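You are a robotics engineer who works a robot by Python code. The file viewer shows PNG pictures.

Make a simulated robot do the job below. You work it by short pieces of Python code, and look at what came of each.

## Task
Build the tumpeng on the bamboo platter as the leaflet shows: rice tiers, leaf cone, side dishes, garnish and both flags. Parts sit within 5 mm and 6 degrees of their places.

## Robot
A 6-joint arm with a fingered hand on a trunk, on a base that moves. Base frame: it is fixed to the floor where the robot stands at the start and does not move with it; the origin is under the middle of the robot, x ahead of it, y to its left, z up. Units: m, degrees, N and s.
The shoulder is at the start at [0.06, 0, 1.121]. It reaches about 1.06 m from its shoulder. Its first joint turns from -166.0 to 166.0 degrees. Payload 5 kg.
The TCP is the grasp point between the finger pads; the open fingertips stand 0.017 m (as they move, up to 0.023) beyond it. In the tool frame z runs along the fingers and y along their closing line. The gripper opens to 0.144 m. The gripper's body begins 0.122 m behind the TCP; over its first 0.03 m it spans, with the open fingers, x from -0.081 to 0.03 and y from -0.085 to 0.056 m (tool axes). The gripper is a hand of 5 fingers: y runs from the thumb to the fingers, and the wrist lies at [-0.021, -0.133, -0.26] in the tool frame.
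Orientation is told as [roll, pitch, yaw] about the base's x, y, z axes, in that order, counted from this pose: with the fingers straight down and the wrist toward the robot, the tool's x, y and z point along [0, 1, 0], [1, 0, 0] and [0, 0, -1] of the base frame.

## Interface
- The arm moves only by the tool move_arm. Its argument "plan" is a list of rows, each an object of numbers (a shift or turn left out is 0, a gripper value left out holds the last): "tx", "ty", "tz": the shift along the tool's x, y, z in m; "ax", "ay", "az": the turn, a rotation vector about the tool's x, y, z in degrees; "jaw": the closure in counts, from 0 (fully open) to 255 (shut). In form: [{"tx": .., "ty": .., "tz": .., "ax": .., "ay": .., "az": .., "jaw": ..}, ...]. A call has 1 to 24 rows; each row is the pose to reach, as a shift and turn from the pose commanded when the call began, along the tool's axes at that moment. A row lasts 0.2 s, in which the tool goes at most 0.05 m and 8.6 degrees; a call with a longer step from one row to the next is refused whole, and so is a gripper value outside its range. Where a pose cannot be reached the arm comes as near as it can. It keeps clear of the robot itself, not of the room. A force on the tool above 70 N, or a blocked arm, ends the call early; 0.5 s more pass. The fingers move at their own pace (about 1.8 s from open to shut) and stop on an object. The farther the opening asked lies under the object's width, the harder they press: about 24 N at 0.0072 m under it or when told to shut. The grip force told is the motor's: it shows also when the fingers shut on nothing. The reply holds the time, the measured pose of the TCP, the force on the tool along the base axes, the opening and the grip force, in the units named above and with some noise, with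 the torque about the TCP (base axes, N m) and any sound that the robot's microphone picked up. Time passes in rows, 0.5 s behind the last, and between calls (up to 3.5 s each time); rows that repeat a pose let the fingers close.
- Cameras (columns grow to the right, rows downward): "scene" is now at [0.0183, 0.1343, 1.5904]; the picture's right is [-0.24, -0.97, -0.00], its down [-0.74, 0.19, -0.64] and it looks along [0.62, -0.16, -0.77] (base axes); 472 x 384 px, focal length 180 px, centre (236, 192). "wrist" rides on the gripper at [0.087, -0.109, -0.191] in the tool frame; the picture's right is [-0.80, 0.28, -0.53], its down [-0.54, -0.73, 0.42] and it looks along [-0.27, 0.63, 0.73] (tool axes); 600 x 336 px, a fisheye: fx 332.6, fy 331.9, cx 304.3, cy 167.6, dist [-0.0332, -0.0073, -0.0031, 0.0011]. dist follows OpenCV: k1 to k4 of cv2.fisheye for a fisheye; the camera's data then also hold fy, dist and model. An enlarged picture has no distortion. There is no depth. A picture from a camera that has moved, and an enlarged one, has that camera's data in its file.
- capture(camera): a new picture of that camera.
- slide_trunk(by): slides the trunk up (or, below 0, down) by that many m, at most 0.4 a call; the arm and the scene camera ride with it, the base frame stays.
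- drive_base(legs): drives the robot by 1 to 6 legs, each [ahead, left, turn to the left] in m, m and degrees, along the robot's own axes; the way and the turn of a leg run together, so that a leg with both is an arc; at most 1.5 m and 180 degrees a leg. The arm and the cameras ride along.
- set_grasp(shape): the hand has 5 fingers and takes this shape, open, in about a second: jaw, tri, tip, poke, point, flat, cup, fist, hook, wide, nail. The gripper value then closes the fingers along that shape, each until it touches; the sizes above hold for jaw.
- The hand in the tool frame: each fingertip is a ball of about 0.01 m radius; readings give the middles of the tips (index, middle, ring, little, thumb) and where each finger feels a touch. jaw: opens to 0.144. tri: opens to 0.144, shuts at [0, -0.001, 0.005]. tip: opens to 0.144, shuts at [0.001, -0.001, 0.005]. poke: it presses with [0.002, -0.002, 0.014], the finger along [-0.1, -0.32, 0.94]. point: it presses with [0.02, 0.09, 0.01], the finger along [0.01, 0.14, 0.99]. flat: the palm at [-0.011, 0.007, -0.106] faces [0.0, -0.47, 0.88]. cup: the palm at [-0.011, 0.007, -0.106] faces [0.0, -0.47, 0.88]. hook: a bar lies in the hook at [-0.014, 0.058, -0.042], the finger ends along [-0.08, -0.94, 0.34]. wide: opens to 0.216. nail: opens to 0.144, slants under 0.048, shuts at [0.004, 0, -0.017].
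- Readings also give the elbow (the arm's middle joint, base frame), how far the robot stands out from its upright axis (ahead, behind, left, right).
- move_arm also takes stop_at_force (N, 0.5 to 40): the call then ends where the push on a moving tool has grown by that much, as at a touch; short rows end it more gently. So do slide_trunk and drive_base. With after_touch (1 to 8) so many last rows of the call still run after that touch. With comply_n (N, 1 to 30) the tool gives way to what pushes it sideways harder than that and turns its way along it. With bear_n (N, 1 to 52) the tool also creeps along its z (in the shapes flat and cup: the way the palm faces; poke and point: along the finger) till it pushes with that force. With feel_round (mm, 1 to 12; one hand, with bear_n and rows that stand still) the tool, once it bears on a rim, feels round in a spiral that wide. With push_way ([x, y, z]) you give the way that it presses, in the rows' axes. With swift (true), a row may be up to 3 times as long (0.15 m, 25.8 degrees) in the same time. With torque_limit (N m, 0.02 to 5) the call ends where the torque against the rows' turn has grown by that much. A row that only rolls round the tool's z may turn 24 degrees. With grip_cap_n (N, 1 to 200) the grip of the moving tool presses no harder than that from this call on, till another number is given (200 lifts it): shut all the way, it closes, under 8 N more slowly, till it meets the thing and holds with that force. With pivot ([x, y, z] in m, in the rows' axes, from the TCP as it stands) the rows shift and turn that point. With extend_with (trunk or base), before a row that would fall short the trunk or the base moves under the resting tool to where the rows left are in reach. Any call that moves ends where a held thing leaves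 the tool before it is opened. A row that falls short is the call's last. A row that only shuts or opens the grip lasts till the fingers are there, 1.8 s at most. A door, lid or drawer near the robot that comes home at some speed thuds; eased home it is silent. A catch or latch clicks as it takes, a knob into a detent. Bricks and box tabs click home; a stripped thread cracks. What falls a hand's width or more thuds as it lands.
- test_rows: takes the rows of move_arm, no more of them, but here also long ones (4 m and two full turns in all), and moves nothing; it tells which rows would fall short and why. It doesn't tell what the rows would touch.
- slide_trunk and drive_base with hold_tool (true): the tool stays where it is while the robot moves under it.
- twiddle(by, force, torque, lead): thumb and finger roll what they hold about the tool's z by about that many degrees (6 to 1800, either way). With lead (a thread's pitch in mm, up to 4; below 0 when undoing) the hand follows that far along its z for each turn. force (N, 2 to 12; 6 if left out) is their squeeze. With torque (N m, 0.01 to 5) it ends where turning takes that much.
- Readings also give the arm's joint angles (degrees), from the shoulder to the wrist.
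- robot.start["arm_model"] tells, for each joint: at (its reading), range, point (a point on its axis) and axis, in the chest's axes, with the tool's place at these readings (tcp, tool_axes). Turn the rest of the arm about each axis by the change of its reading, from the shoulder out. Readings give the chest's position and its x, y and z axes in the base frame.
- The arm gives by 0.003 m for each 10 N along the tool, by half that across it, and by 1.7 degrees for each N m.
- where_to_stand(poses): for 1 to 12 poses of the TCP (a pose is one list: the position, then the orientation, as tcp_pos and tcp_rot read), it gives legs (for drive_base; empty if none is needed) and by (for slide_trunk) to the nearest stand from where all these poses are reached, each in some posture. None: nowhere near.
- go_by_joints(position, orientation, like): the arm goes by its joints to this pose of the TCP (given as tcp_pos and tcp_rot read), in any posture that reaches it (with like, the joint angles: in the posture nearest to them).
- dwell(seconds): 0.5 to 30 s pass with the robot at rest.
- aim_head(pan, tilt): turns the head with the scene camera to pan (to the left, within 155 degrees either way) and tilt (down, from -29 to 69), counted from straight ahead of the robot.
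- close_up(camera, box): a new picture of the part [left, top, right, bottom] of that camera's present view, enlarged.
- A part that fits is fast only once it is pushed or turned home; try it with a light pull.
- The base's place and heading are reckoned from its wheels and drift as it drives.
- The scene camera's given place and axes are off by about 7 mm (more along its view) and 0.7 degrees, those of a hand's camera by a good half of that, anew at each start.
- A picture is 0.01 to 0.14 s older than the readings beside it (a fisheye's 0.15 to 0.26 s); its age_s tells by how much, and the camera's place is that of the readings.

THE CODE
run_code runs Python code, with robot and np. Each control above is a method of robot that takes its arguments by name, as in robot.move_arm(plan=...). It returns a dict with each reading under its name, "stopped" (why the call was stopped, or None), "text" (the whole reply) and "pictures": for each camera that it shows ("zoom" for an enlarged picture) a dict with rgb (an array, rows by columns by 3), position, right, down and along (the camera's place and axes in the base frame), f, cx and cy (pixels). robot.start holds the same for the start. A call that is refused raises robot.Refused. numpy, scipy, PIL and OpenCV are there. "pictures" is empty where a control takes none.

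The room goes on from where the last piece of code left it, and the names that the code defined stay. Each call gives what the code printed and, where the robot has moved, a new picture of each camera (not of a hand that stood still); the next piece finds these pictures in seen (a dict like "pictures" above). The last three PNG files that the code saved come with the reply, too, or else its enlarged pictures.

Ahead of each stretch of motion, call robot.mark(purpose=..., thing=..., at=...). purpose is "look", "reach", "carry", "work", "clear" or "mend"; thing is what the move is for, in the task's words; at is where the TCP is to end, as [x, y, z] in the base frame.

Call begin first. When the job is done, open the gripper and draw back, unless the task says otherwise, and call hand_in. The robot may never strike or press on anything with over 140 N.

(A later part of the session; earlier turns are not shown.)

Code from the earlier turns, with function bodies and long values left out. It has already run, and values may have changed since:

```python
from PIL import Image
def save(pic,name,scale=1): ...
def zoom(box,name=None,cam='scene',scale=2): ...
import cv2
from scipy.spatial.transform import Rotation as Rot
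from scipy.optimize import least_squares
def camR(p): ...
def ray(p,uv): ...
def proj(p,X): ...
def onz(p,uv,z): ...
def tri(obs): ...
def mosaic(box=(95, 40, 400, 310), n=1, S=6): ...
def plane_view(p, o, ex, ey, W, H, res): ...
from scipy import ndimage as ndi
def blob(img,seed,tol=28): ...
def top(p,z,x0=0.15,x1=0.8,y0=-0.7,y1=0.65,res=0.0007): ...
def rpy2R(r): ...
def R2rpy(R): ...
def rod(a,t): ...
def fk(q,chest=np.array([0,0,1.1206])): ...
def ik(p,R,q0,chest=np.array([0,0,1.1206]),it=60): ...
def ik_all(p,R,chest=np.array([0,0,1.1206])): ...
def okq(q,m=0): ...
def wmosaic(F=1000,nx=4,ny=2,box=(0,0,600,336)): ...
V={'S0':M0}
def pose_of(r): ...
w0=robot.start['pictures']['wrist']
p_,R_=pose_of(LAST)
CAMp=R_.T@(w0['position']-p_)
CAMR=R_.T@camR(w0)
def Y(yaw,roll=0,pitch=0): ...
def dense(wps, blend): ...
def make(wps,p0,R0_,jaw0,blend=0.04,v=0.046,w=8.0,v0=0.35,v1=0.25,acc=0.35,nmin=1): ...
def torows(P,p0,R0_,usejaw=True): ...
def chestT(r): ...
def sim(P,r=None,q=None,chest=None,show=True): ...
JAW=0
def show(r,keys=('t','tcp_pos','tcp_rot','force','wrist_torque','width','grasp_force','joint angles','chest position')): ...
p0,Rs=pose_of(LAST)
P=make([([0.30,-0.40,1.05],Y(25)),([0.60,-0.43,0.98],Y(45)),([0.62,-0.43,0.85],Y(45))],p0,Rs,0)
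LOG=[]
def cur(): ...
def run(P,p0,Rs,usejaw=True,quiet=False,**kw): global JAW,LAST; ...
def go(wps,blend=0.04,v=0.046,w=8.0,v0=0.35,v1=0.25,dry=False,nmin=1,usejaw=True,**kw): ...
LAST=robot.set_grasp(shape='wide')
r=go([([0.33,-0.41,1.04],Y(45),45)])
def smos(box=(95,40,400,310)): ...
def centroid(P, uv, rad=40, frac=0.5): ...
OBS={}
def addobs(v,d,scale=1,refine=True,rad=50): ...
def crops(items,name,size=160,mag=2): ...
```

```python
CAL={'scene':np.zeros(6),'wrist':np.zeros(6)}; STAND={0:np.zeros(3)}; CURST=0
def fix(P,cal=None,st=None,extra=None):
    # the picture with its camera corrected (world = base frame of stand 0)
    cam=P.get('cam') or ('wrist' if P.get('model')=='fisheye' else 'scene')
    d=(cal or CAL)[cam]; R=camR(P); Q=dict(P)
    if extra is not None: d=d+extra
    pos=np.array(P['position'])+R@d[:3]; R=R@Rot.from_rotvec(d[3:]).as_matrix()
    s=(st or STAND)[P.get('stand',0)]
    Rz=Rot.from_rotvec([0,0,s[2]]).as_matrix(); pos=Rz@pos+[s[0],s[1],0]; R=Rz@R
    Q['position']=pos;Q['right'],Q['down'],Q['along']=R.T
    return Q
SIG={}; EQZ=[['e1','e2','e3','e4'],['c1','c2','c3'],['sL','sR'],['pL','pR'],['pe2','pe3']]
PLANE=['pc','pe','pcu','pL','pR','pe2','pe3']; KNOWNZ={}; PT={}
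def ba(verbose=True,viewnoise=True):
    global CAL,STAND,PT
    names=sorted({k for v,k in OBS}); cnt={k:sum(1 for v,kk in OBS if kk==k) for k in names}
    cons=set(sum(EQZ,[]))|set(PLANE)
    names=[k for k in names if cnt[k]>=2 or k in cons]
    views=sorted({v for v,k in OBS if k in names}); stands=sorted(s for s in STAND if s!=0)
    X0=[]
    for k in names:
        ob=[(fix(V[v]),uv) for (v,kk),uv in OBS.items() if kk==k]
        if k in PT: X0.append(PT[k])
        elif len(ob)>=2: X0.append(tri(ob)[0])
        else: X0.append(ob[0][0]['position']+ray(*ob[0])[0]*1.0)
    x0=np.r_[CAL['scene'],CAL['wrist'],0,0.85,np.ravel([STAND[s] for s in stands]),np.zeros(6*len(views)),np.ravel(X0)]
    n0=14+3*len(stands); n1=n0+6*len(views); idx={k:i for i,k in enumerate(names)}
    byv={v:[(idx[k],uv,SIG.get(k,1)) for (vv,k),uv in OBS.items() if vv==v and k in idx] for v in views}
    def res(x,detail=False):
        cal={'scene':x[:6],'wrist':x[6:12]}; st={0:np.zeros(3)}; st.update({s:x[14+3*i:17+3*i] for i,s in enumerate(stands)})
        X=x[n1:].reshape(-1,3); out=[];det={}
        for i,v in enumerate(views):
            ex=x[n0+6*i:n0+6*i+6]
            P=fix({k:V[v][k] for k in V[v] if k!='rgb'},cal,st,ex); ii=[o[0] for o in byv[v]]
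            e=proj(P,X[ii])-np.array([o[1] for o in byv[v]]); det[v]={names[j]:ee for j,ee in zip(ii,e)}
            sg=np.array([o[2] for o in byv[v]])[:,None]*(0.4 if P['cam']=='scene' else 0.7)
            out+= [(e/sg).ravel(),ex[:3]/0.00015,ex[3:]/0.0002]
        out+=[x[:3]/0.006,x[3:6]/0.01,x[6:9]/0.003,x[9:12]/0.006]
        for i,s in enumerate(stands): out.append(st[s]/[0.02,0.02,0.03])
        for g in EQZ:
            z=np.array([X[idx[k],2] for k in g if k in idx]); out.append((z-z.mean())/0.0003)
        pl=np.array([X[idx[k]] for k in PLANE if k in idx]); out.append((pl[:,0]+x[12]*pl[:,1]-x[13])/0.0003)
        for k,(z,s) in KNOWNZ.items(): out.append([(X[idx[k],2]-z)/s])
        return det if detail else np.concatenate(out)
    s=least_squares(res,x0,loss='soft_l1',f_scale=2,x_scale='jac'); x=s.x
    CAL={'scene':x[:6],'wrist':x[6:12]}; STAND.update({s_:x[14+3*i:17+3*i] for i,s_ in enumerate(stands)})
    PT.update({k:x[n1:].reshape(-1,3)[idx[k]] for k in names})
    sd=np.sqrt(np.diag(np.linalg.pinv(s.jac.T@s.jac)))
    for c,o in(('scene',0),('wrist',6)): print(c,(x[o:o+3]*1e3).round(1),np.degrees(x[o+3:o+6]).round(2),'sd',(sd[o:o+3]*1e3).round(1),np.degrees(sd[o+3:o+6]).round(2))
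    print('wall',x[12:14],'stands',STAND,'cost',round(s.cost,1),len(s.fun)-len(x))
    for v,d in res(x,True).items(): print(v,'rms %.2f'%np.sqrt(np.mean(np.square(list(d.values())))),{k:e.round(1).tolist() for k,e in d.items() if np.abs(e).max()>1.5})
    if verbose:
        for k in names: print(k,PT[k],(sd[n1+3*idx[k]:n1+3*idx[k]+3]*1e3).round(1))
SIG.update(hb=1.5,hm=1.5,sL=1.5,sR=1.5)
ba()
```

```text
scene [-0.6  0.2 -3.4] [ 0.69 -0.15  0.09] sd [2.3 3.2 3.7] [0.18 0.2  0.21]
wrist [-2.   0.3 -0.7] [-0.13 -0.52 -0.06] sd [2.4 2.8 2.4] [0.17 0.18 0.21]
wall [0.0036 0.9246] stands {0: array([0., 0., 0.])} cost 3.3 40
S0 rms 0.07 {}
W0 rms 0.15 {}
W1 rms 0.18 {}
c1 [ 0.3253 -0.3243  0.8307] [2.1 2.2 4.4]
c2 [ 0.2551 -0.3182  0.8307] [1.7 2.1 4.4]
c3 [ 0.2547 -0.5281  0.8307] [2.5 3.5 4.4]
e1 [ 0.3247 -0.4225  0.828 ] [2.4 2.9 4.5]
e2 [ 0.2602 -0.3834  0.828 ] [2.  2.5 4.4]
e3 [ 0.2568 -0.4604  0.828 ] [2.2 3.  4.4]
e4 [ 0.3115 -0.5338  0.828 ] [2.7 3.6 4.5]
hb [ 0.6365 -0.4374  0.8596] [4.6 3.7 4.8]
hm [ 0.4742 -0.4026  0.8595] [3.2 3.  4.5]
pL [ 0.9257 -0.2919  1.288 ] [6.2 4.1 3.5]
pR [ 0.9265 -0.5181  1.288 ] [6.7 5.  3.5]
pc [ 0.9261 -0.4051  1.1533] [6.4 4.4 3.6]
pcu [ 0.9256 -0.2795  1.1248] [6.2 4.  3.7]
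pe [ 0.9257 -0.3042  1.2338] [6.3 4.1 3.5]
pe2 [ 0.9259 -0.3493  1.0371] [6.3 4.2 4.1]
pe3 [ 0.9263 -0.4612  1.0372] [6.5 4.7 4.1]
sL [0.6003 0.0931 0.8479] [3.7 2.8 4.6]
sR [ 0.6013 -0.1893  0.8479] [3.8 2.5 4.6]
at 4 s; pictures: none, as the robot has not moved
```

```python
SIG.clear(); 
for k in {k for v,k in OBS}: SIG[k]=0.5
SIG.update(hb=1.2,hm=1.2,sL=1.2,sR=1.2)
ba(False)
def sample(P,uv):
    uv=(np.asarray(uv)-0.5).astype(np.float32); sh=uv.shape[:-1]
    if 'blur' not in P: P['blur']=cv2.GaussianBlur(P['rgb'].astype(np.float32),(0,0),0.8)
    return cv2.remap(P['blur'],uv.reshape(-1,sh[-1],2)[...,0],uv.reshape(-1,sh[-1],2)[...,1],cv2.INTER_LINEAR).reshape(sh+(3,))
def edges(P,X,Nrm,span,chan=None,n=41):
    # strongest edge along the 3-D normals Nrm through X; returns pixels and strengths
    t=np.linspace(-span,span,n); XX=X[:,None]+Nrm[:,None]*t[None,:,None]
    uv=proj(P,XX.reshape(-1,3)).reshape(len(X),n,2); c=sample(P,uv)
    g=np.gradient(c,axis=1); g=np.linalg.norm(g,axis=2) if chan is None else g@np.array(chan,float)
    g=ndi.gaussian_filter1d(g,1.0,axis=1); i=np.clip(g.argmax(1),1,n-2); a=np.arange(len(X))
    den=g[a,i-1]-2*g[a,i]+g[a,i+1]; f=np.clip(np.where(np.abs(den)>1e-9,0.5*(g[a,i-1]-g[a,i+1])/np.where(den==0,1,den),0),-1,1)
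    tt=t[i]+f*(t[1]-t[0]); return proj(P,X+Nrm*tt[:,None]),g[a,i]
def fitcircle(views,c,r,span=0.005,fixz=False,chan=None,fixc=False,fixr=False,it=3,name=None):
    # views: list of (picture, (deg0,deg1))
    x=np.r_[c,r].astype(float); free=[i for i in range(4) if not((i<2 and fixc) or (i==2 and fixz) or (i==3 and fixr))]
    for k in range(it):
        E=[]
        for P,(a0,a1) in views:
            a=np.radians(np.arange(a0,a1,2.5)); N=np.c_[np.cos(a),np.sin(a),0*a]
            uv,g=edges(P,x[:3]+N*x[3],N,span/(1+k*0.7),chan); E.append((P,uv[g>0.3*np.median(g)]))
        def res(y):
            xx=x.copy(); xx[free]=y
            return np.concatenate([np.linalg.norm(onz(P,uv,xx[2])[:,:2]-xx[:2],axis=1)-xx[3] for P,uv in E])
        s=least_squares(res,x[free],loss='cauchy',f_scale=0.0003,x_scale=1e-3); x[free]=s.x
    print(name or 'circle',x.round(4),'mad mm %.2f'%(1e3*np.median(np.abs(s.fun))),len(s.fun))
    return x
def draw(P,curves,name,box=None,scale=1,pts=()):
    im=P['rgb'].copy()
    if box is None:
        a=np.vstack([proj(P,c) for c in curves]+[proj(P,p) for p in pts]); box=[*(a.min(0)-40),*(a.max(0)+40)]
    l,t,r_,b=[int(v) for v in np.clip(box,0,[im.shape[1],im.shape[0]]*2)]
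    im=cv2.resize(im[t:b,l:r_],None,fx=scale,fy=scale,interpolation=cv2.INTER_CUBIC)
    for c in curves:
        for u in (proj(P,c)-[l,t])*scale-.5: cv2.circle(im,(int(round(u[0])),int(round(u[1]))),1,(0,255,255),-1)
    for p in pts:
        u=((proj(P,p)-[l,t])*scale-.5)[0]; cv2.drawMarker(im,(int(round(u[0])),int(round(u[1]))),(255,0,255),cv2.MARKER_CROSS,12,1)
    if name: Image.fromarray(im).save(name)
    return im
def circ(x,n=72):
    a=np.linspace(0,2*np.pi,n,endpoint=False); return np.array(x[:3])+x[3]*np.c_[np.cos(a),np.sin(a),0*a]
S0,W0,W1=[fix(V[k]) for k in('S0','W0','W1')]
print(PT['hb'],PT['hm'])
bt=fitcircle([(S0,(-40,60)),(W0,(-60,40))],PT['hb'],0.064,fixc=True,fixz=True,name='big top')
bb=fitcircle([(S0,(70,200)),(W0,(120,150)),(W0,(205,240))],[*PT['hb'][:2],0.808],0.085,fixc=True,span=0.008,name='big bottom')
mt=fitcircle([(S0,(-70,40))],PT['hm'],0.039,fixc=True,fixz=True,name='mid top')
mb=fitcircle([(S0,(90,220)),(W0,(120,240)),(W1,(100,260))],[*PT['hm'][:2],0.808],0.06,fixc=True,span=0.008,name='mid bottom')
sk=tri([(S0,(954.5,1033)),(W1,np.array((749,193))/0.7)]); print('skewer tip',sk)
sb=tri([(S0,(945,1116)),(W1,np.array((697,316))/0.7),(W0,np.array((508,96))/0.7)]); print('skewer base',sb)
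ro=fitcircle([(S0,(-60,60)),(W1,(0,40)),(W1,(90,150))],[*sb[0][:2],0.835],0.206,span=0.007,name='rim outer top')
draw(S0,[circ(x) for x in(bt,bb,mt,mb,ro)],'a.png',scale=2)
draw(W1,[circ(x) for x in(mt,mb,ro)],'b.png',scale=1.2)
```

```text
scene [-0.5  0.6 -4.2] [ 0.72 -0.17  0.07] sd [1.7 2.7 3.5] [0.13 0.18 0.2 ]
wrist [-2.2  0.4 -0.8] [-0.12 -0.49 -0.06] sd [2.4 2.8 2.4] [0.15 0.14 0.2 ]
wall [0.0038 0.9254] stands {0: array([0., 0., 0.])} cost 4.7 40
S0 rms 0.07 {}
W0 rms 0.15 {}
W1 rms 0.20 {}
[ 0.637  -0.4375  0.8595] [ 0.4743 -0.4027  0.8593]
big top [ 0.637  -0.4375  0.8595  0.0658] mad mm 0.36 80
big bottom [ 0.637  -0.4375  0.8099  0.0846] mad mm 0.27 72
mid top [ 0.4743 -0.4027  0.8593  0.0402] mad mm 0.28 44
mid bottom [ 0.4743 -0.4027  0.8099  0.0574] mad mm 0.24 164
skewer tip (array([ 0.4318, -0.0484,  0.9304]), [np.float64(0.6), np.float64(0.6)])
skewer base (array([ 0.4322, -0.0493,  0.81  ]), [np.float64(0.2), np.float64(0.4), np.float64(0.4)])
rim outer top [ 0.4331 -0.0486  0.8256  0.2087] mad mm 0.22 81
at 4 s; pictures: a.png, b.png
```

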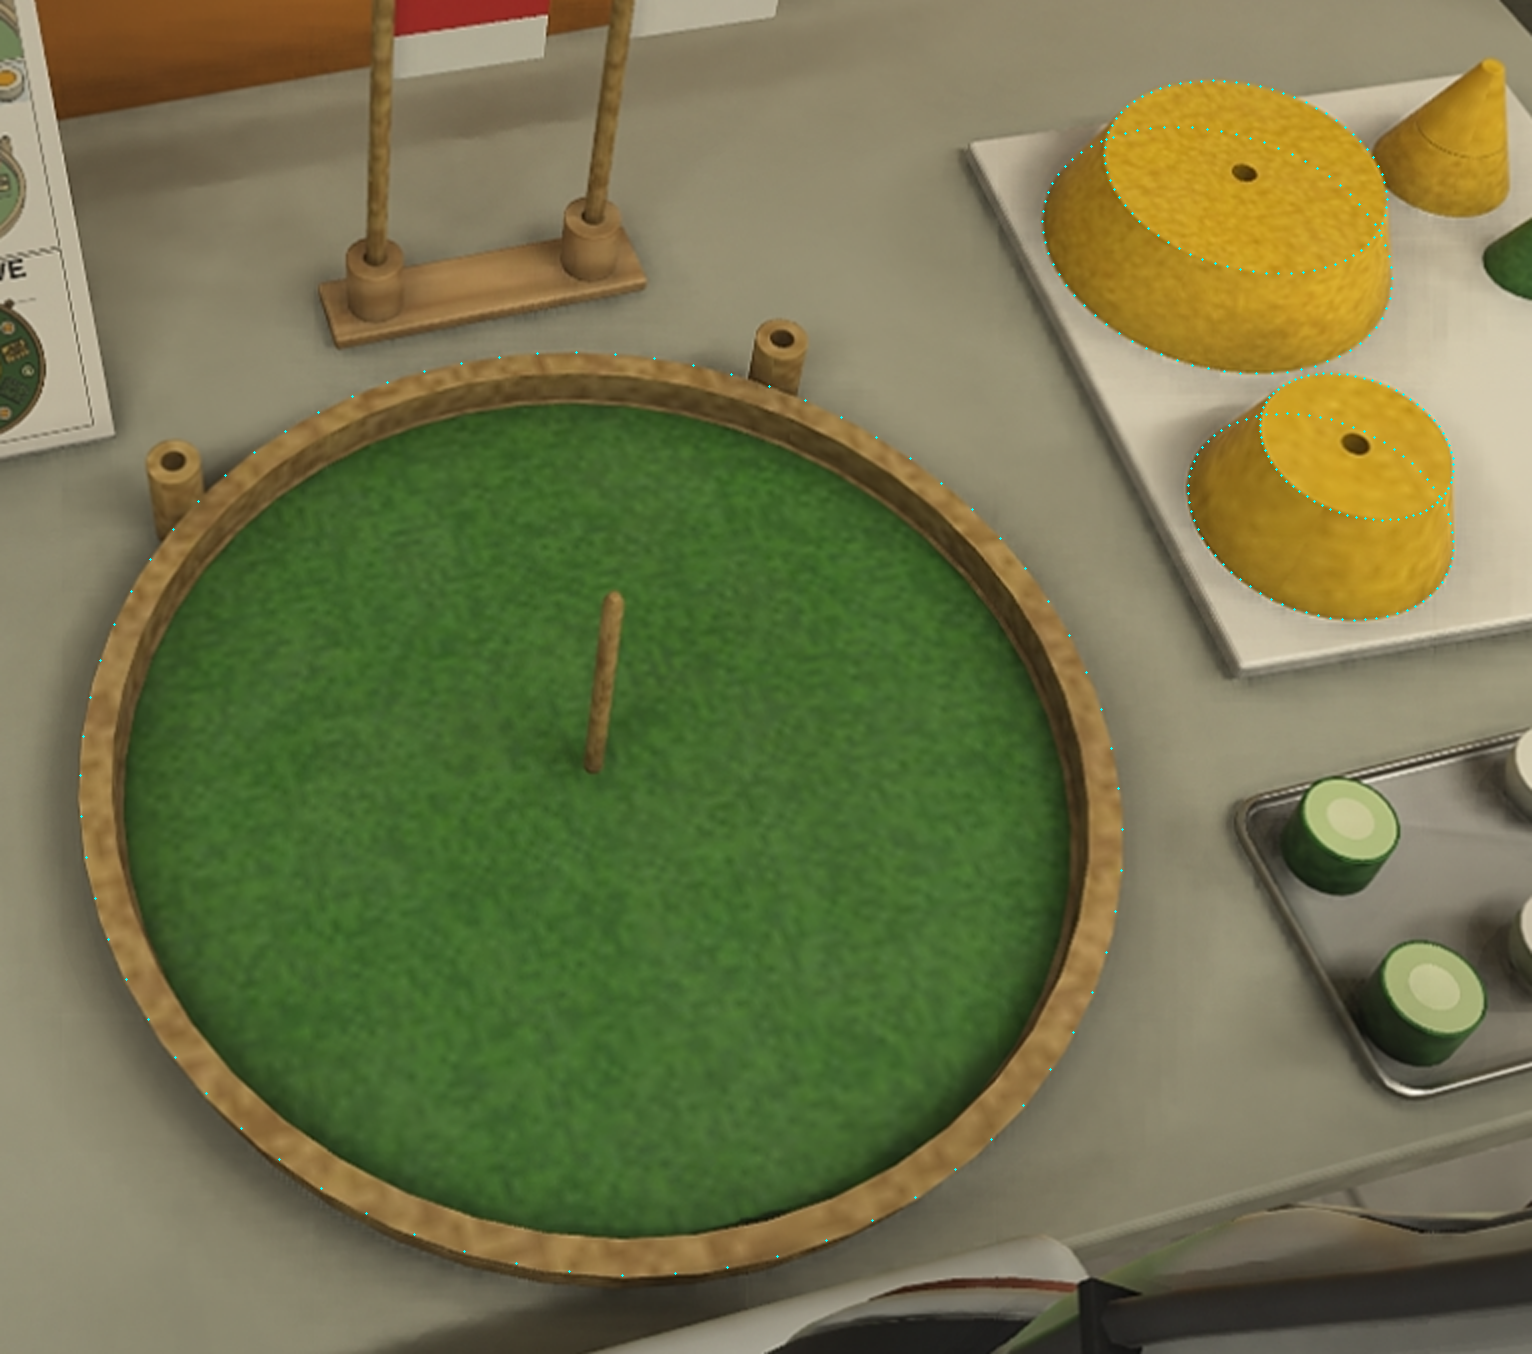

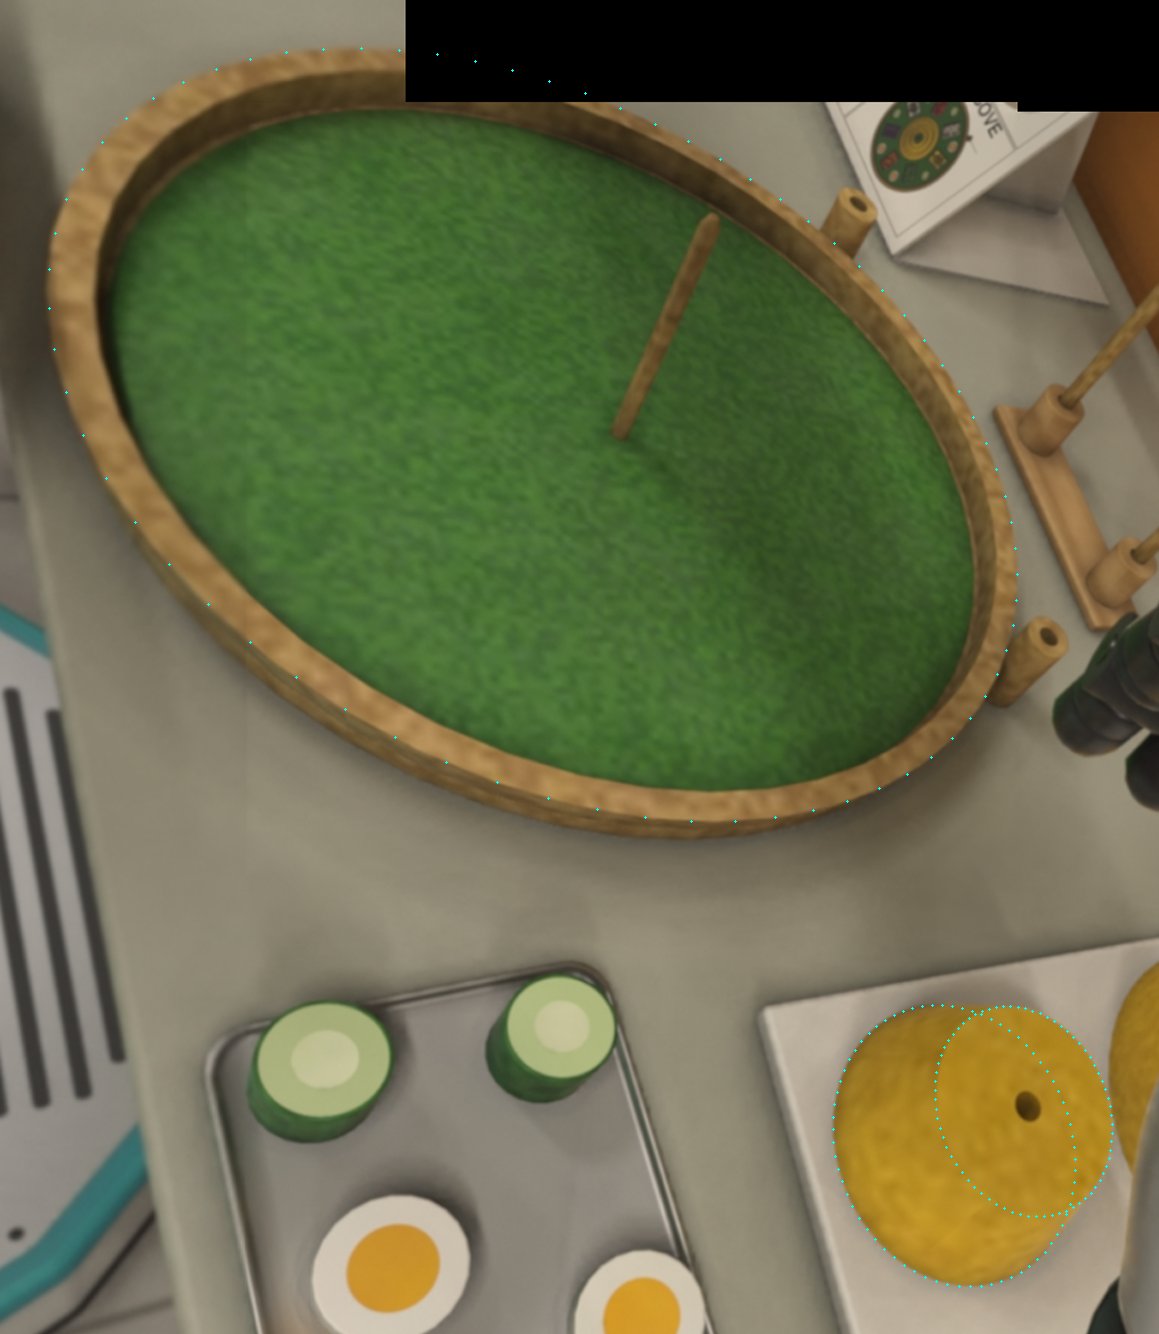

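```python
def sphere_outline(P,c,r=0.01,n=36):
    d=c-P['position']; d/=np.linalg.norm(d); u=np.cross(d,[0.3,0.2,1]);u/=np.linalg.norm(u); v=np.cross(d,u); a=np.linspace(0,2*np.pi,n,endpoint=False)
    return c+r*(np.outer(np.cos(a),u)+np.outer(np.sin(a),v))
def tips(r):
    p,R=pose_of(r); return p+np.array(r['fingertips'])@R.T
S1=fix(V['S1'])
draw(S1,[sphere_outline(S1,c) for c in tips(LAST)[:4]],'a.png',scale=5)
draw(W1,[sphere_outline(W1,c) for c in tips(LAST)[:4]],'b.png',scale=3)
draw(W0,[sphere_outline(W0,c) for c in tips(robot.start)],'c.png',scale=1.5)
```

```text
at 4 s; pictures: a.png, b.png, c.png
```

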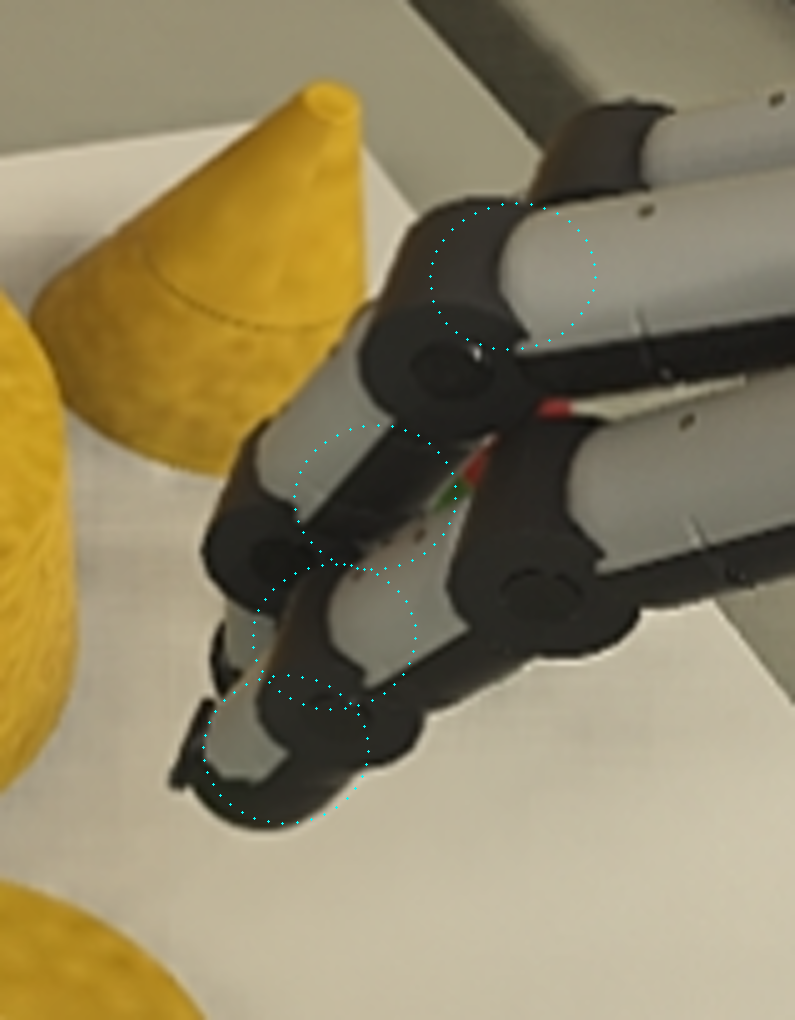

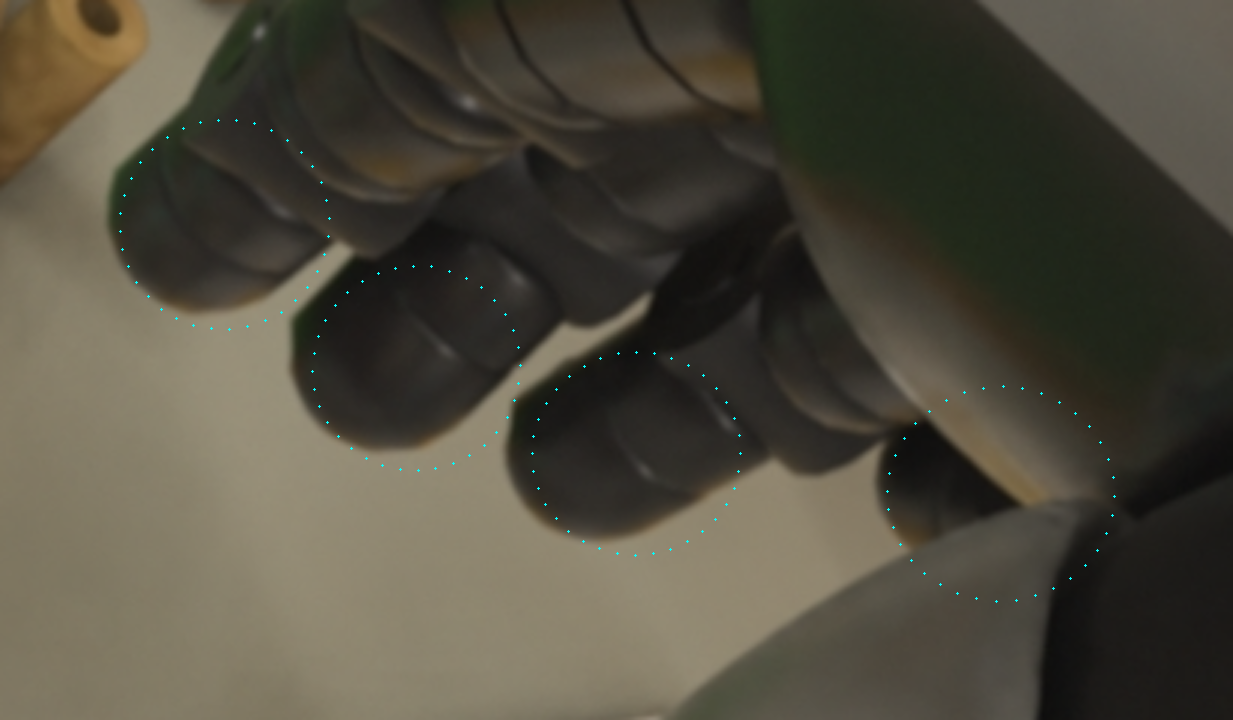

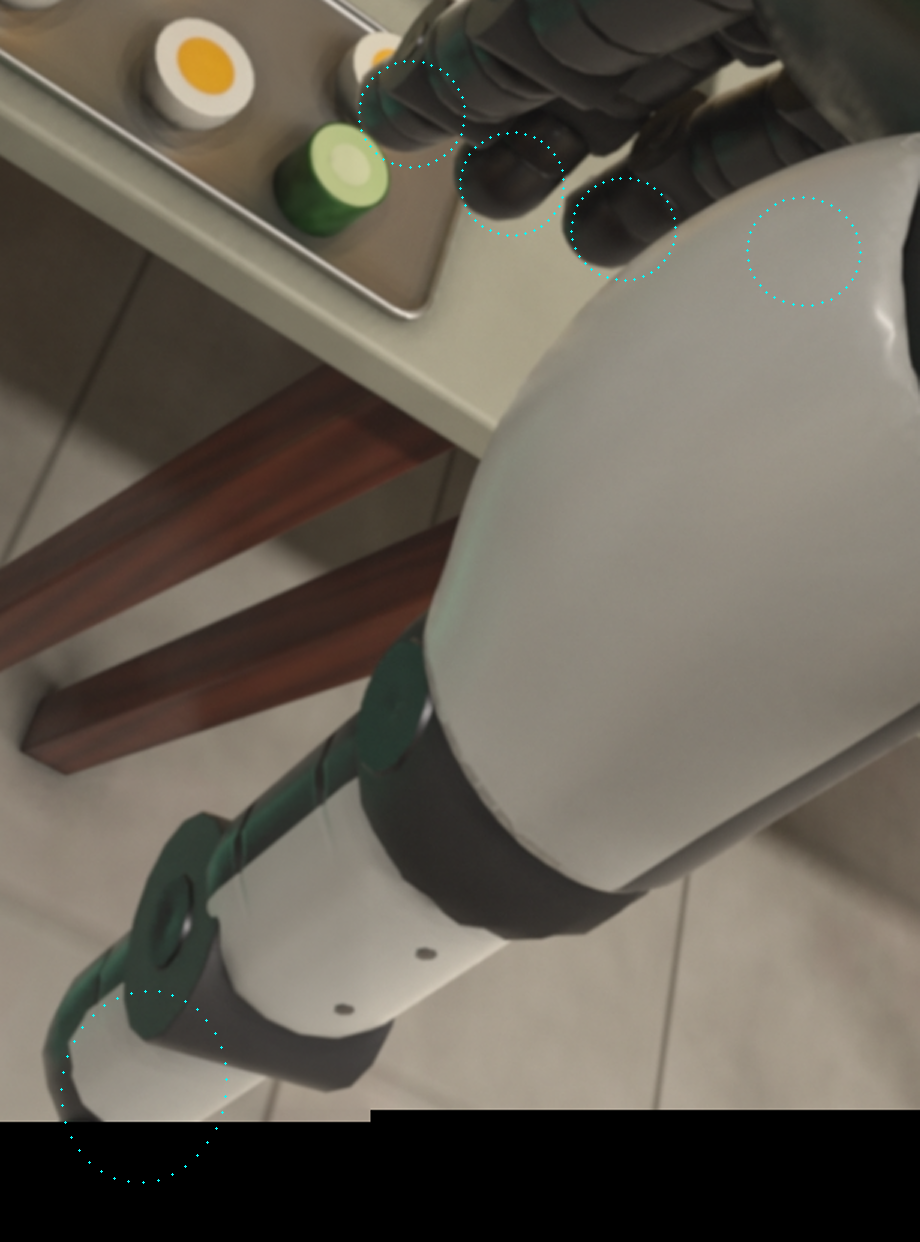

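```python
Rg=Y(45); gb=np.array([0.637,-0.4375,0.842])+0.008*Rg[:,0]
robot.mark(purpose='reach',thing='big rice tier',at=gb.tolist())
r=go([(gb+[-0.03,0,0.135],Rg),(gb+[0,0,0.065],Rg)],blend=0.06)
V['W2']=wmosaic(); save(V['W2'],'a.png',0.7)
W2=fix(V['W2']); draw(W2,[circ(x) for x in(bt,bb,mt,mb)],'b.png',scale=1)
```

```text
rows 11 min [  48.   21.    0.   47.    2.   92. -155.] max [  70.   61.    0.   94.   11.  101. -131.] step [3. 6. 0. 8. 2. 2. 4.] end [  48.   61.    0.   47.   11.   92. -131.] OK
stopped: None | t=7.0 tcp_pos=[0.6298, -0.4317, 0.9086] tcp_rot=[0.1, 0.0, 45.0] force=[0.0, 0.1, 0.9] wrist_torque=[-0.02, 0.04, -0.01] width=0.1765 grasp_force=0.0 joint angles=[47.8, 60.4, 0.0, 47.8, 10.7, 92.2, -130.8] chest position=[0.0015, -0.0012, 1.1195]
at 7 s; pictures: scene, wrist, a.png, b.png
```

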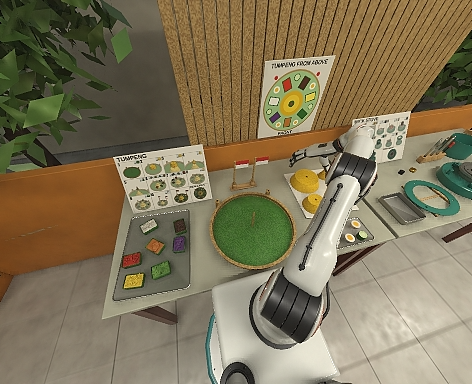

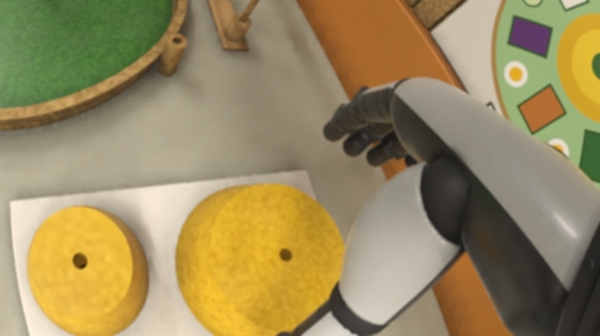

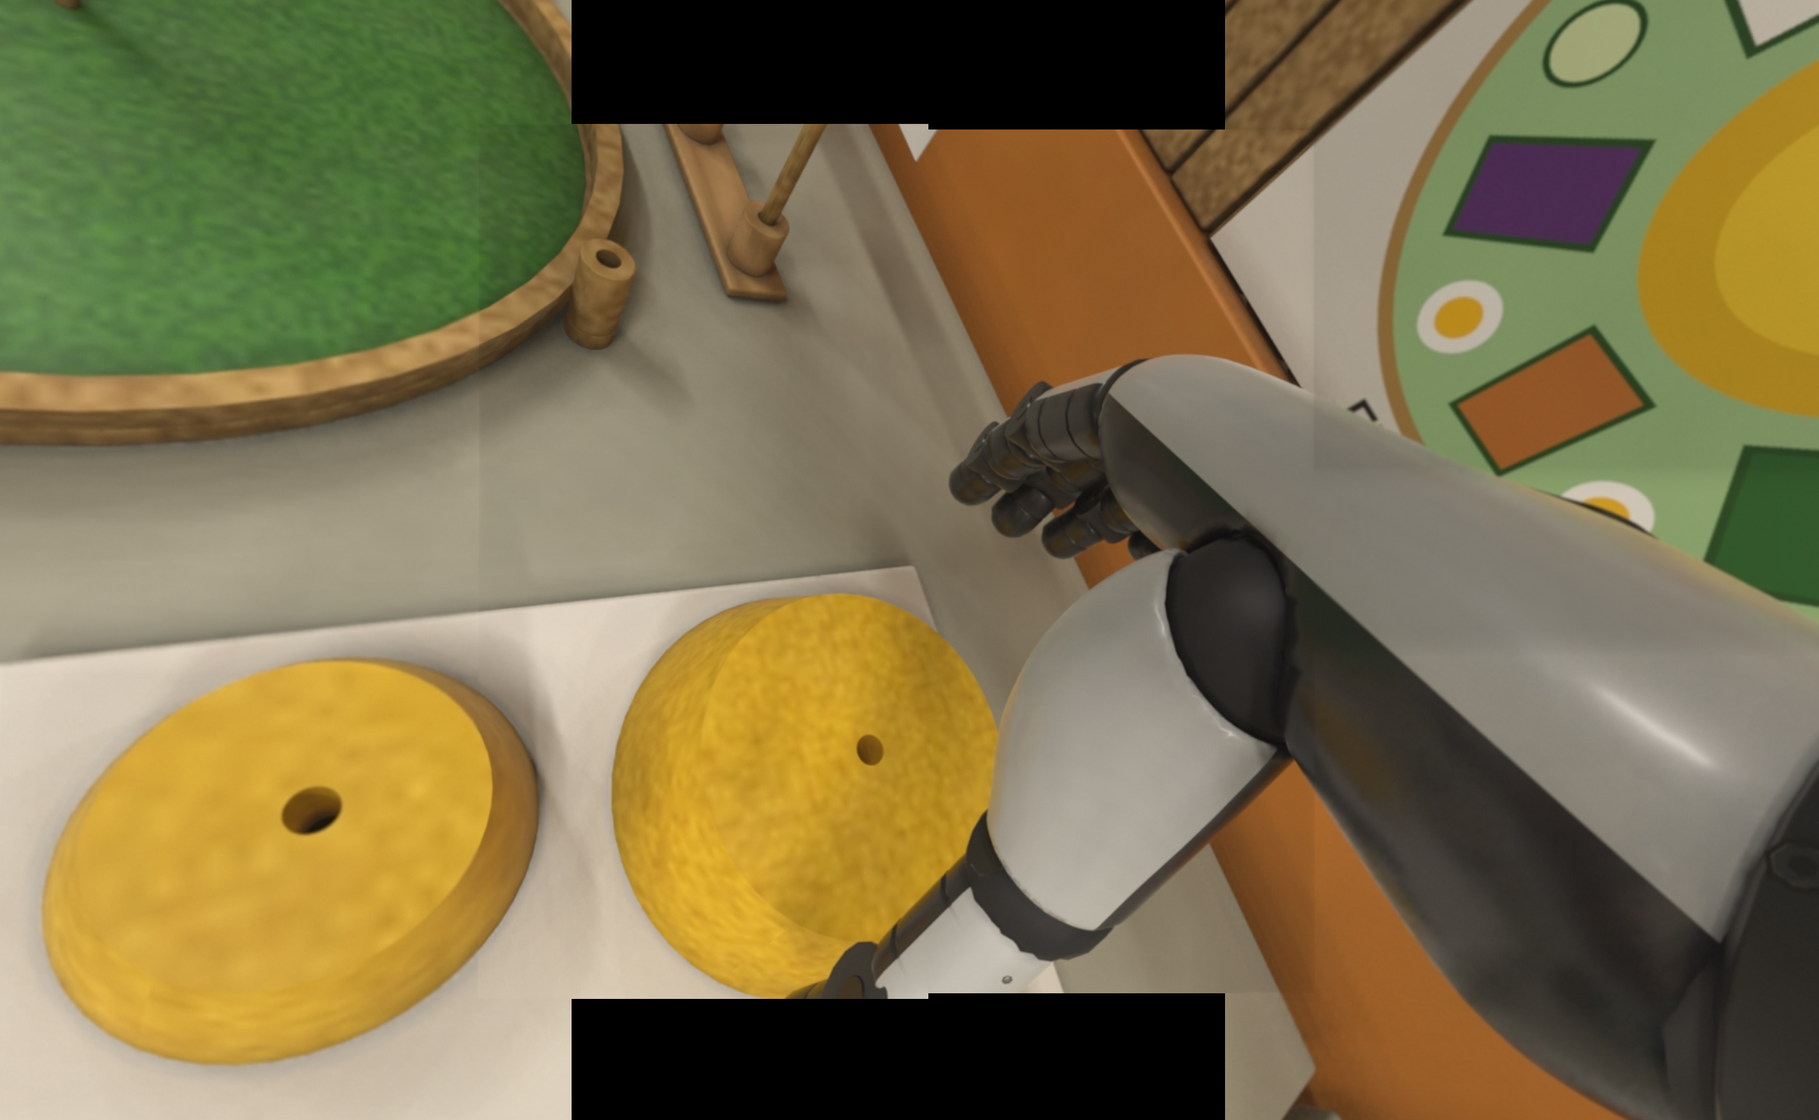

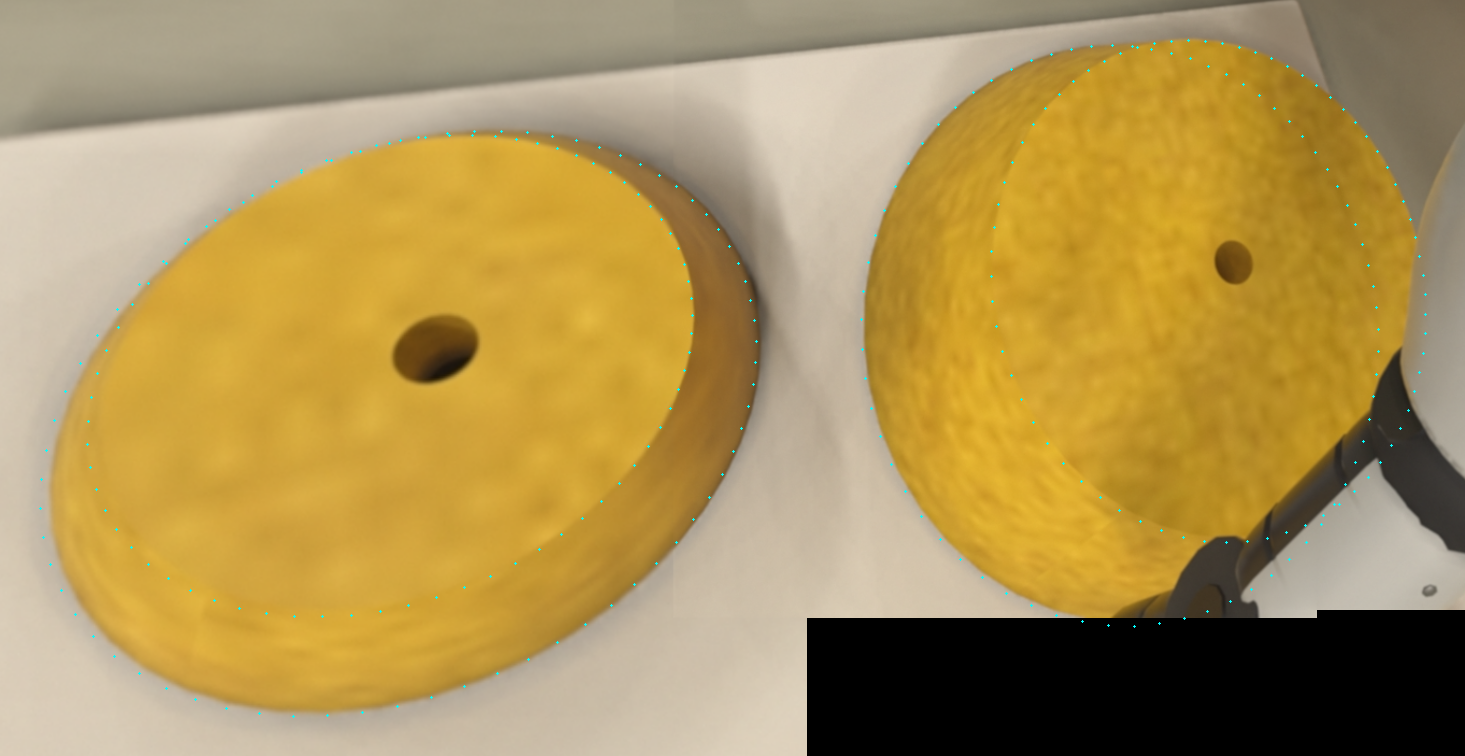

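```python
def disc(P,c,r,span=0.002,chan=None,ax=((1,0,0),(0,1,0)),arcs=((0,360),),it=3,step=5):
    # centre and radius of a circle in a known plane, from one picture
    c=np.array(c,float);ax=np.array(ax,float);nn=np.cross(*ax)
    a=np.radians(np.concatenate([np.arange(a0,a1,step) for a0,a1 in arcs])); N=np.outer(np.cos(a),ax[0])+np.outer(np.sin(a),ax[1])
    for k in range(it):
        uv,g=edges(P,c+N*r,N,span/(1+0.6*k),chan); uv=uv[g>0.3*np.median(g)]
        d=ray(P,uv); X=P['position']+d*((c-P['position'])@nn/(d@nn))[:,None]; xy=(X-c)@ax.T
        s=least_squares(lambda y:np.linalg.norm(xy-y[:2],axis=1)-y[2],[0,0,r],loss='cauchy',f_scale=0.0002,x_scale=1e-3)
        c=c+s.x[:2]@ax; r=s.x[2]
    return c,r,1e3*np.median(np.abs(s.fun))
RAD=dict(hb=.005,hm=.005,sL=.005,sR=.005,pe=.0098,pe2=.0098,pe3=.0098,pL=.009,pR=.009,pc=.006,e1=.012,e2=.012,e3=.012,e4=.012,c1=.0088,c2=.0088,c3=.0088)
def obsdisc(v,keys,span=0.002):
    P=fix(V[v]); s=''
    for k in keys:
        ax=((0,1,0),(0,0,1)) if k[0]=='p' else ((1,0,0),(0,1,0))
        c,r,m=disc(P,PT[k],RAD[k],span,ax=ax,chan=(1,1,0) if k[0] in 'hs' else None); OBS[(v,k)]=proj(P,c)[0]; SIG[k]=0.5
        s+='%s d%s r%.1f m%.2f | '%(k,((c-PT[k])*1e3).round(1),r*1e3,m)
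    print(v,s)
obsdisc('S0',['hb','hm','sL','sR','e1','e2','e3','e4','pe','pe2','pe3','pL','pR','pc'])
obsdisc('W0',['hb','hm','e1','e2','e3'])
obsdisc('W1',['hm','sL','sR','e1','e2','pe','pL','pc'])
obsdisc('W2',['hb','hm','sR','pe2'])
ba()
```

```text
S0 hb d[0.2 0.1 0. ] r5.7 m0.26 | hm d[ 0.4 -0.   0. ] r5.7 m0.18 | sL d[-0.1  0.1  0. ] r5.3 m0.21 | sR d[ 0.2 -0.2  0. ] r5.4 m0.20 | e1 d[ 0.1 -0.1  0. ] r12.3 m0.14 | e2 d[ 0.1 -0.1  0. ] r12.3 m0.13 | e3 d[ 0.1 -0.2  0. ] r12.2 m0.14 | e4 d[ 0.2 -0.1  0. ] r12.3 m0.15 | pe d[ 0.  -0.  -0.1] r9.6 m0.19 | pe2 d[ 0.  -0.1 -0. ] r9.6 m0.20 | pe3 d[ 0.  -0.1 -0.2] r9.6 m0.26 | pL d[ 0.  -0.  -0.2] r8.8 m0.11 | pR d[ 0.  0. -0.] r8.9 m0.15 | pc d[ 0.  -0.3 -0.1] r5.3 m0.32 | 
W0 hb d[0.3 0.4 0. ] r5.4 m0.46 | hm d[0.7 0.1 0. ] r5.6 m0.20 | e1 d[ 0.1 -0.1  0. ] r12.1 m0.19 | e2 d[ 0.1 -0.   0. ] r12.1 m0.09 | e3 d[ 0.1 -0.   0. ] r12.1 m0.12 | 
W1 hm d[0.6 0.4 0. ] r5.7 m0.07 | sL d[ 0.  -0.1  0. ] r5.1 m0.29 | sR d[0.2 0.2 0. ] r5.2 m0.17 | e1 d[0.3 0.1 0. ] r12.2 m0.05 | e2 d[0.3 0.1 0. ] r12.3 m0.06 | pe d[ 0.   0.  -0.2] r9.4 m0.10 | pL d[ 0.   0.  -0.1] r8.6 m0.09 | pc d[ 0.   0.1 -0. ] r5.9 m0.11 | 
W2 hb d[0.4 0.6 0. ] r5.9 m0.05 | hm d[0.8 0.2 0. ] r5.8 m0.04 | sR d[-0.2 -1.   0. ] r5.4 m0.08 | pe2 d[0.  1.  0.3] r9.5 m0.08 | 
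scene [ 0.5  0.2 -4.8] [ 0.68 -0.25  0.09] sd [1.  2.1 2.2] [0.07 0.07 0.07]
wrist [-1.9  1.  -0.7] [-0.13 -0.52 -0.04] sd [1.6 1.5 2.1] [0.04 0.05 0.07]
wall [-0.0014  0.9279] stands {0: array([0., 0., 0.])} cost 13.5 48
S0 rms 0.09 {}
W0 rms 0.11 {}
W1 rms 0.17 {}
W2 rms 0.22 {}
c1 [ 0.3255 -0.3246  0.8298] [0.6 0.7 2.8]
c2 [ 0.2551 -0.3186  0.8299] [0.6 0.7 2.8]
c3 [ 0.255  -0.5288  0.8296] [0.7 0.9 2.9]
e1 [ 0.3251 -0.423   0.8272] [0.6 0.8 2.9]
e2 [ 0.2604 -0.3838  0.8273] [0.6 0.8 2.9]
e3 [ 0.2569 -0.461   0.8273] [0.6 0.8 2.9]
e4 [ 0.312  -0.5343  0.8273] [0.7 1.  2.9]
hb [ 0.6378 -0.4374  0.8587] [0.8 0.9 2.9]
hm [ 0.4752 -0.4029  0.8587] [0.6 0.8 2.8]
pL [ 0.9275 -0.2923  1.2877] [1.  1.3 2.8]
pR [ 0.9272 -0.5181  1.2881] [1.3 1.5 2.8]
pc [ 0.9275 -0.4056  1.1529] [1.  1.3 2.8]
pcu [ 0.9276 -0.2797  1.1242] [1.  1.3 2.8]
pe [ 0.9276 -0.3046  1.2334] [1.  1.3 2.8]
pe2 [ 0.927  -0.3489  1.0371] [1.  1.2 2.8]
pe3 [ 0.9272 -0.4609  1.0369] [1.1 1.3 2.9]
sL [0.6014 0.0938 0.8465] [0.7 0.8 2.9]
sR [ 0.6022 -0.1895  0.8466] [0.6 0.8 2.8]
at 7 s; pictures: none, as the robot has not moved
```

```python
gb=np.array([*PT['hb'][:2],0.841])+0.008*Rg[:,0]
p0,Rs=cur(); P=make([(gb,Rg,58)],p0,Rs,JAW,v=0.03)
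P+= [(gb,Rg,104)]
r=run(P,p0,Rs); print(r['text'])
```

```text
stopped: None | t=9.5 tcp_pos=[0.635, -0.432, 0.842] tcp_rot=[-0.2, 0.1, 44.9] force=[-3.2, -1.6, 5.6] wrist_torque=[-0.11, 0.11, -0.03] width=0.1601 grasp_force=24.2 joint angles=[47.5, 65.5, 0.0, 48.0, 13.9, 86.2, -131.7] chest position=[0.001, -0.0011, 1.1196]
  > touch: [[0.0066, 0.0762, 0.0033], [-0.0144, 0.0798, 0.0033], -, -, [-0.0017, -0.0689, 0.0055]]
t: 9.5
tcp_pos: [0.635, -0.432, 0.842]
tcp_rot: [-0.2, 0.1, 44.9]
force: [-3.2, -1.6, 5.6]
wrist_torque: [-0.11, 0.11, -0.03]
width: 0.1601
grasp_force: 24.2
shape: wide
fingertips: [[0.0086, 0.0833, 0.0005], [-0.0159, 0.087, 0.0004], [-0.0394, 0.0876, -0.0025], [-0.0602, 0.0842, -0.0295], [-0.0007, -0.0774, 0.0024]]
touch: [[0.0066, 0.0762, 0.0033], [-0.0144, 0.0798, 0.0033], -, -, [-0.0017, -0.0689, 0.0055]]
joint angles: [47.5, 65.5, 0.0, 48.0, 13.9, 86.2, -131.7]
elbow: [0.2899, -0.2501, 1.232]
joints allow a turn about the tool's z of: [70.0, -10.0]
trunk travel left (down, up): [-0.53, 0.06]
robot x, y, heading: [-0.0009, 0.0021, 0.2]
stands out: [0.751, 0.319, 0.319, 0.601]
chest position: [0.001, -0.0011, 1.1196]
chest axes: [[1.0, 0.0001, -0.0008], [-0.0001, 1.0, 0.0011], [0.0008, -0.0011, 1.0]]
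head pan, tilt: [-14.1, 50.2]
at 9 s; pictures: scene, wrist
```

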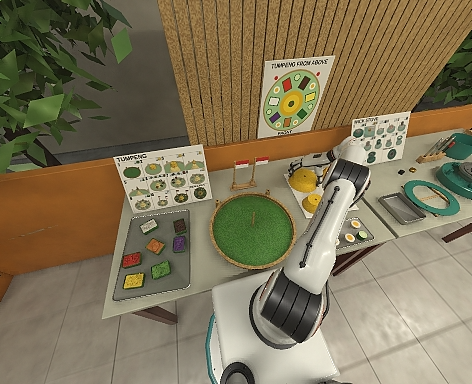

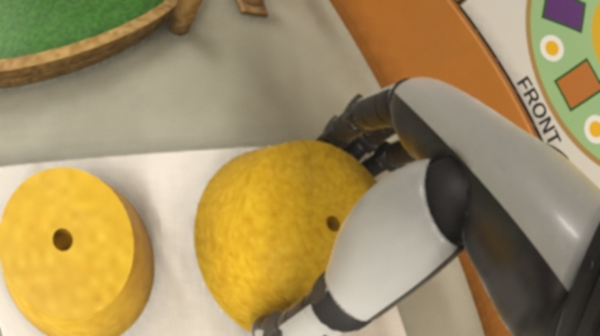

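```python
robot.mark(purpose='carry',thing='big rice tier',at=[0.4285,-0.042,0.842])
p0,Rs=cur()
r=go([(p0+[0,0,0.035],Rs)],v=0.015); print(r['fingertips'])
V['W3']=wmosaic(nx=3,ny=2,box=(0,0,450,336)); save(V['W3'],'a.png',0.7)
W3=fix(V['W3']); p1,R1=cur()
c,rr,m=disc(W3,PT['hb']+p1-p0,0.0058,0.004,chan=(1,1,0)); print(c,rr,m,R1.T@(c-p1))
```

```text
rows 5 min [  48.   63.    0.   47.   12.   86. -132.] max [  48.   66.    0.   48.   14.   89. -131.] step [0. 1. 0. 1. 0. 1. 0.] end [  48.   63.    0.   47.   12.   89. -131.] OK
stopped: None | t=11.0 tcp_pos=[0.6337, -0.4328, 0.8802] tcp_rot=[-0.2, -0.1, 44.8] force=[-1.3, 0.2, 3.4] wrist_torque=[0.12, -0.05, -0.03] width=0.121 grasp_force=6.5 joint angles=[47.6, 62.8, 0.0, 47.7, 12.3, 89.4, -131.1] chest position=[0.0012, -0.0012, 1.1196]
  > touch: [-, [-0.0101, 0.0681, 0.0178], -, -, [0.0013, -0.054, 0.0164]]
[[0.0082, 0.063, 0.0088], [-0.0152, 0.0677, 0.0064], [-0.0396, 0.0738, -0.0004], [-0.0612, 0.0725, -0.023], [0.0015, -0.0543, 0.0074]]
[ 0.6345 -0.4393  0.8969] 0.005503973392862698 0.6218711429495563 [-0.0053 -0.004  -0.0167]
at 11 s; pictures: scene, wrist, a.png
```

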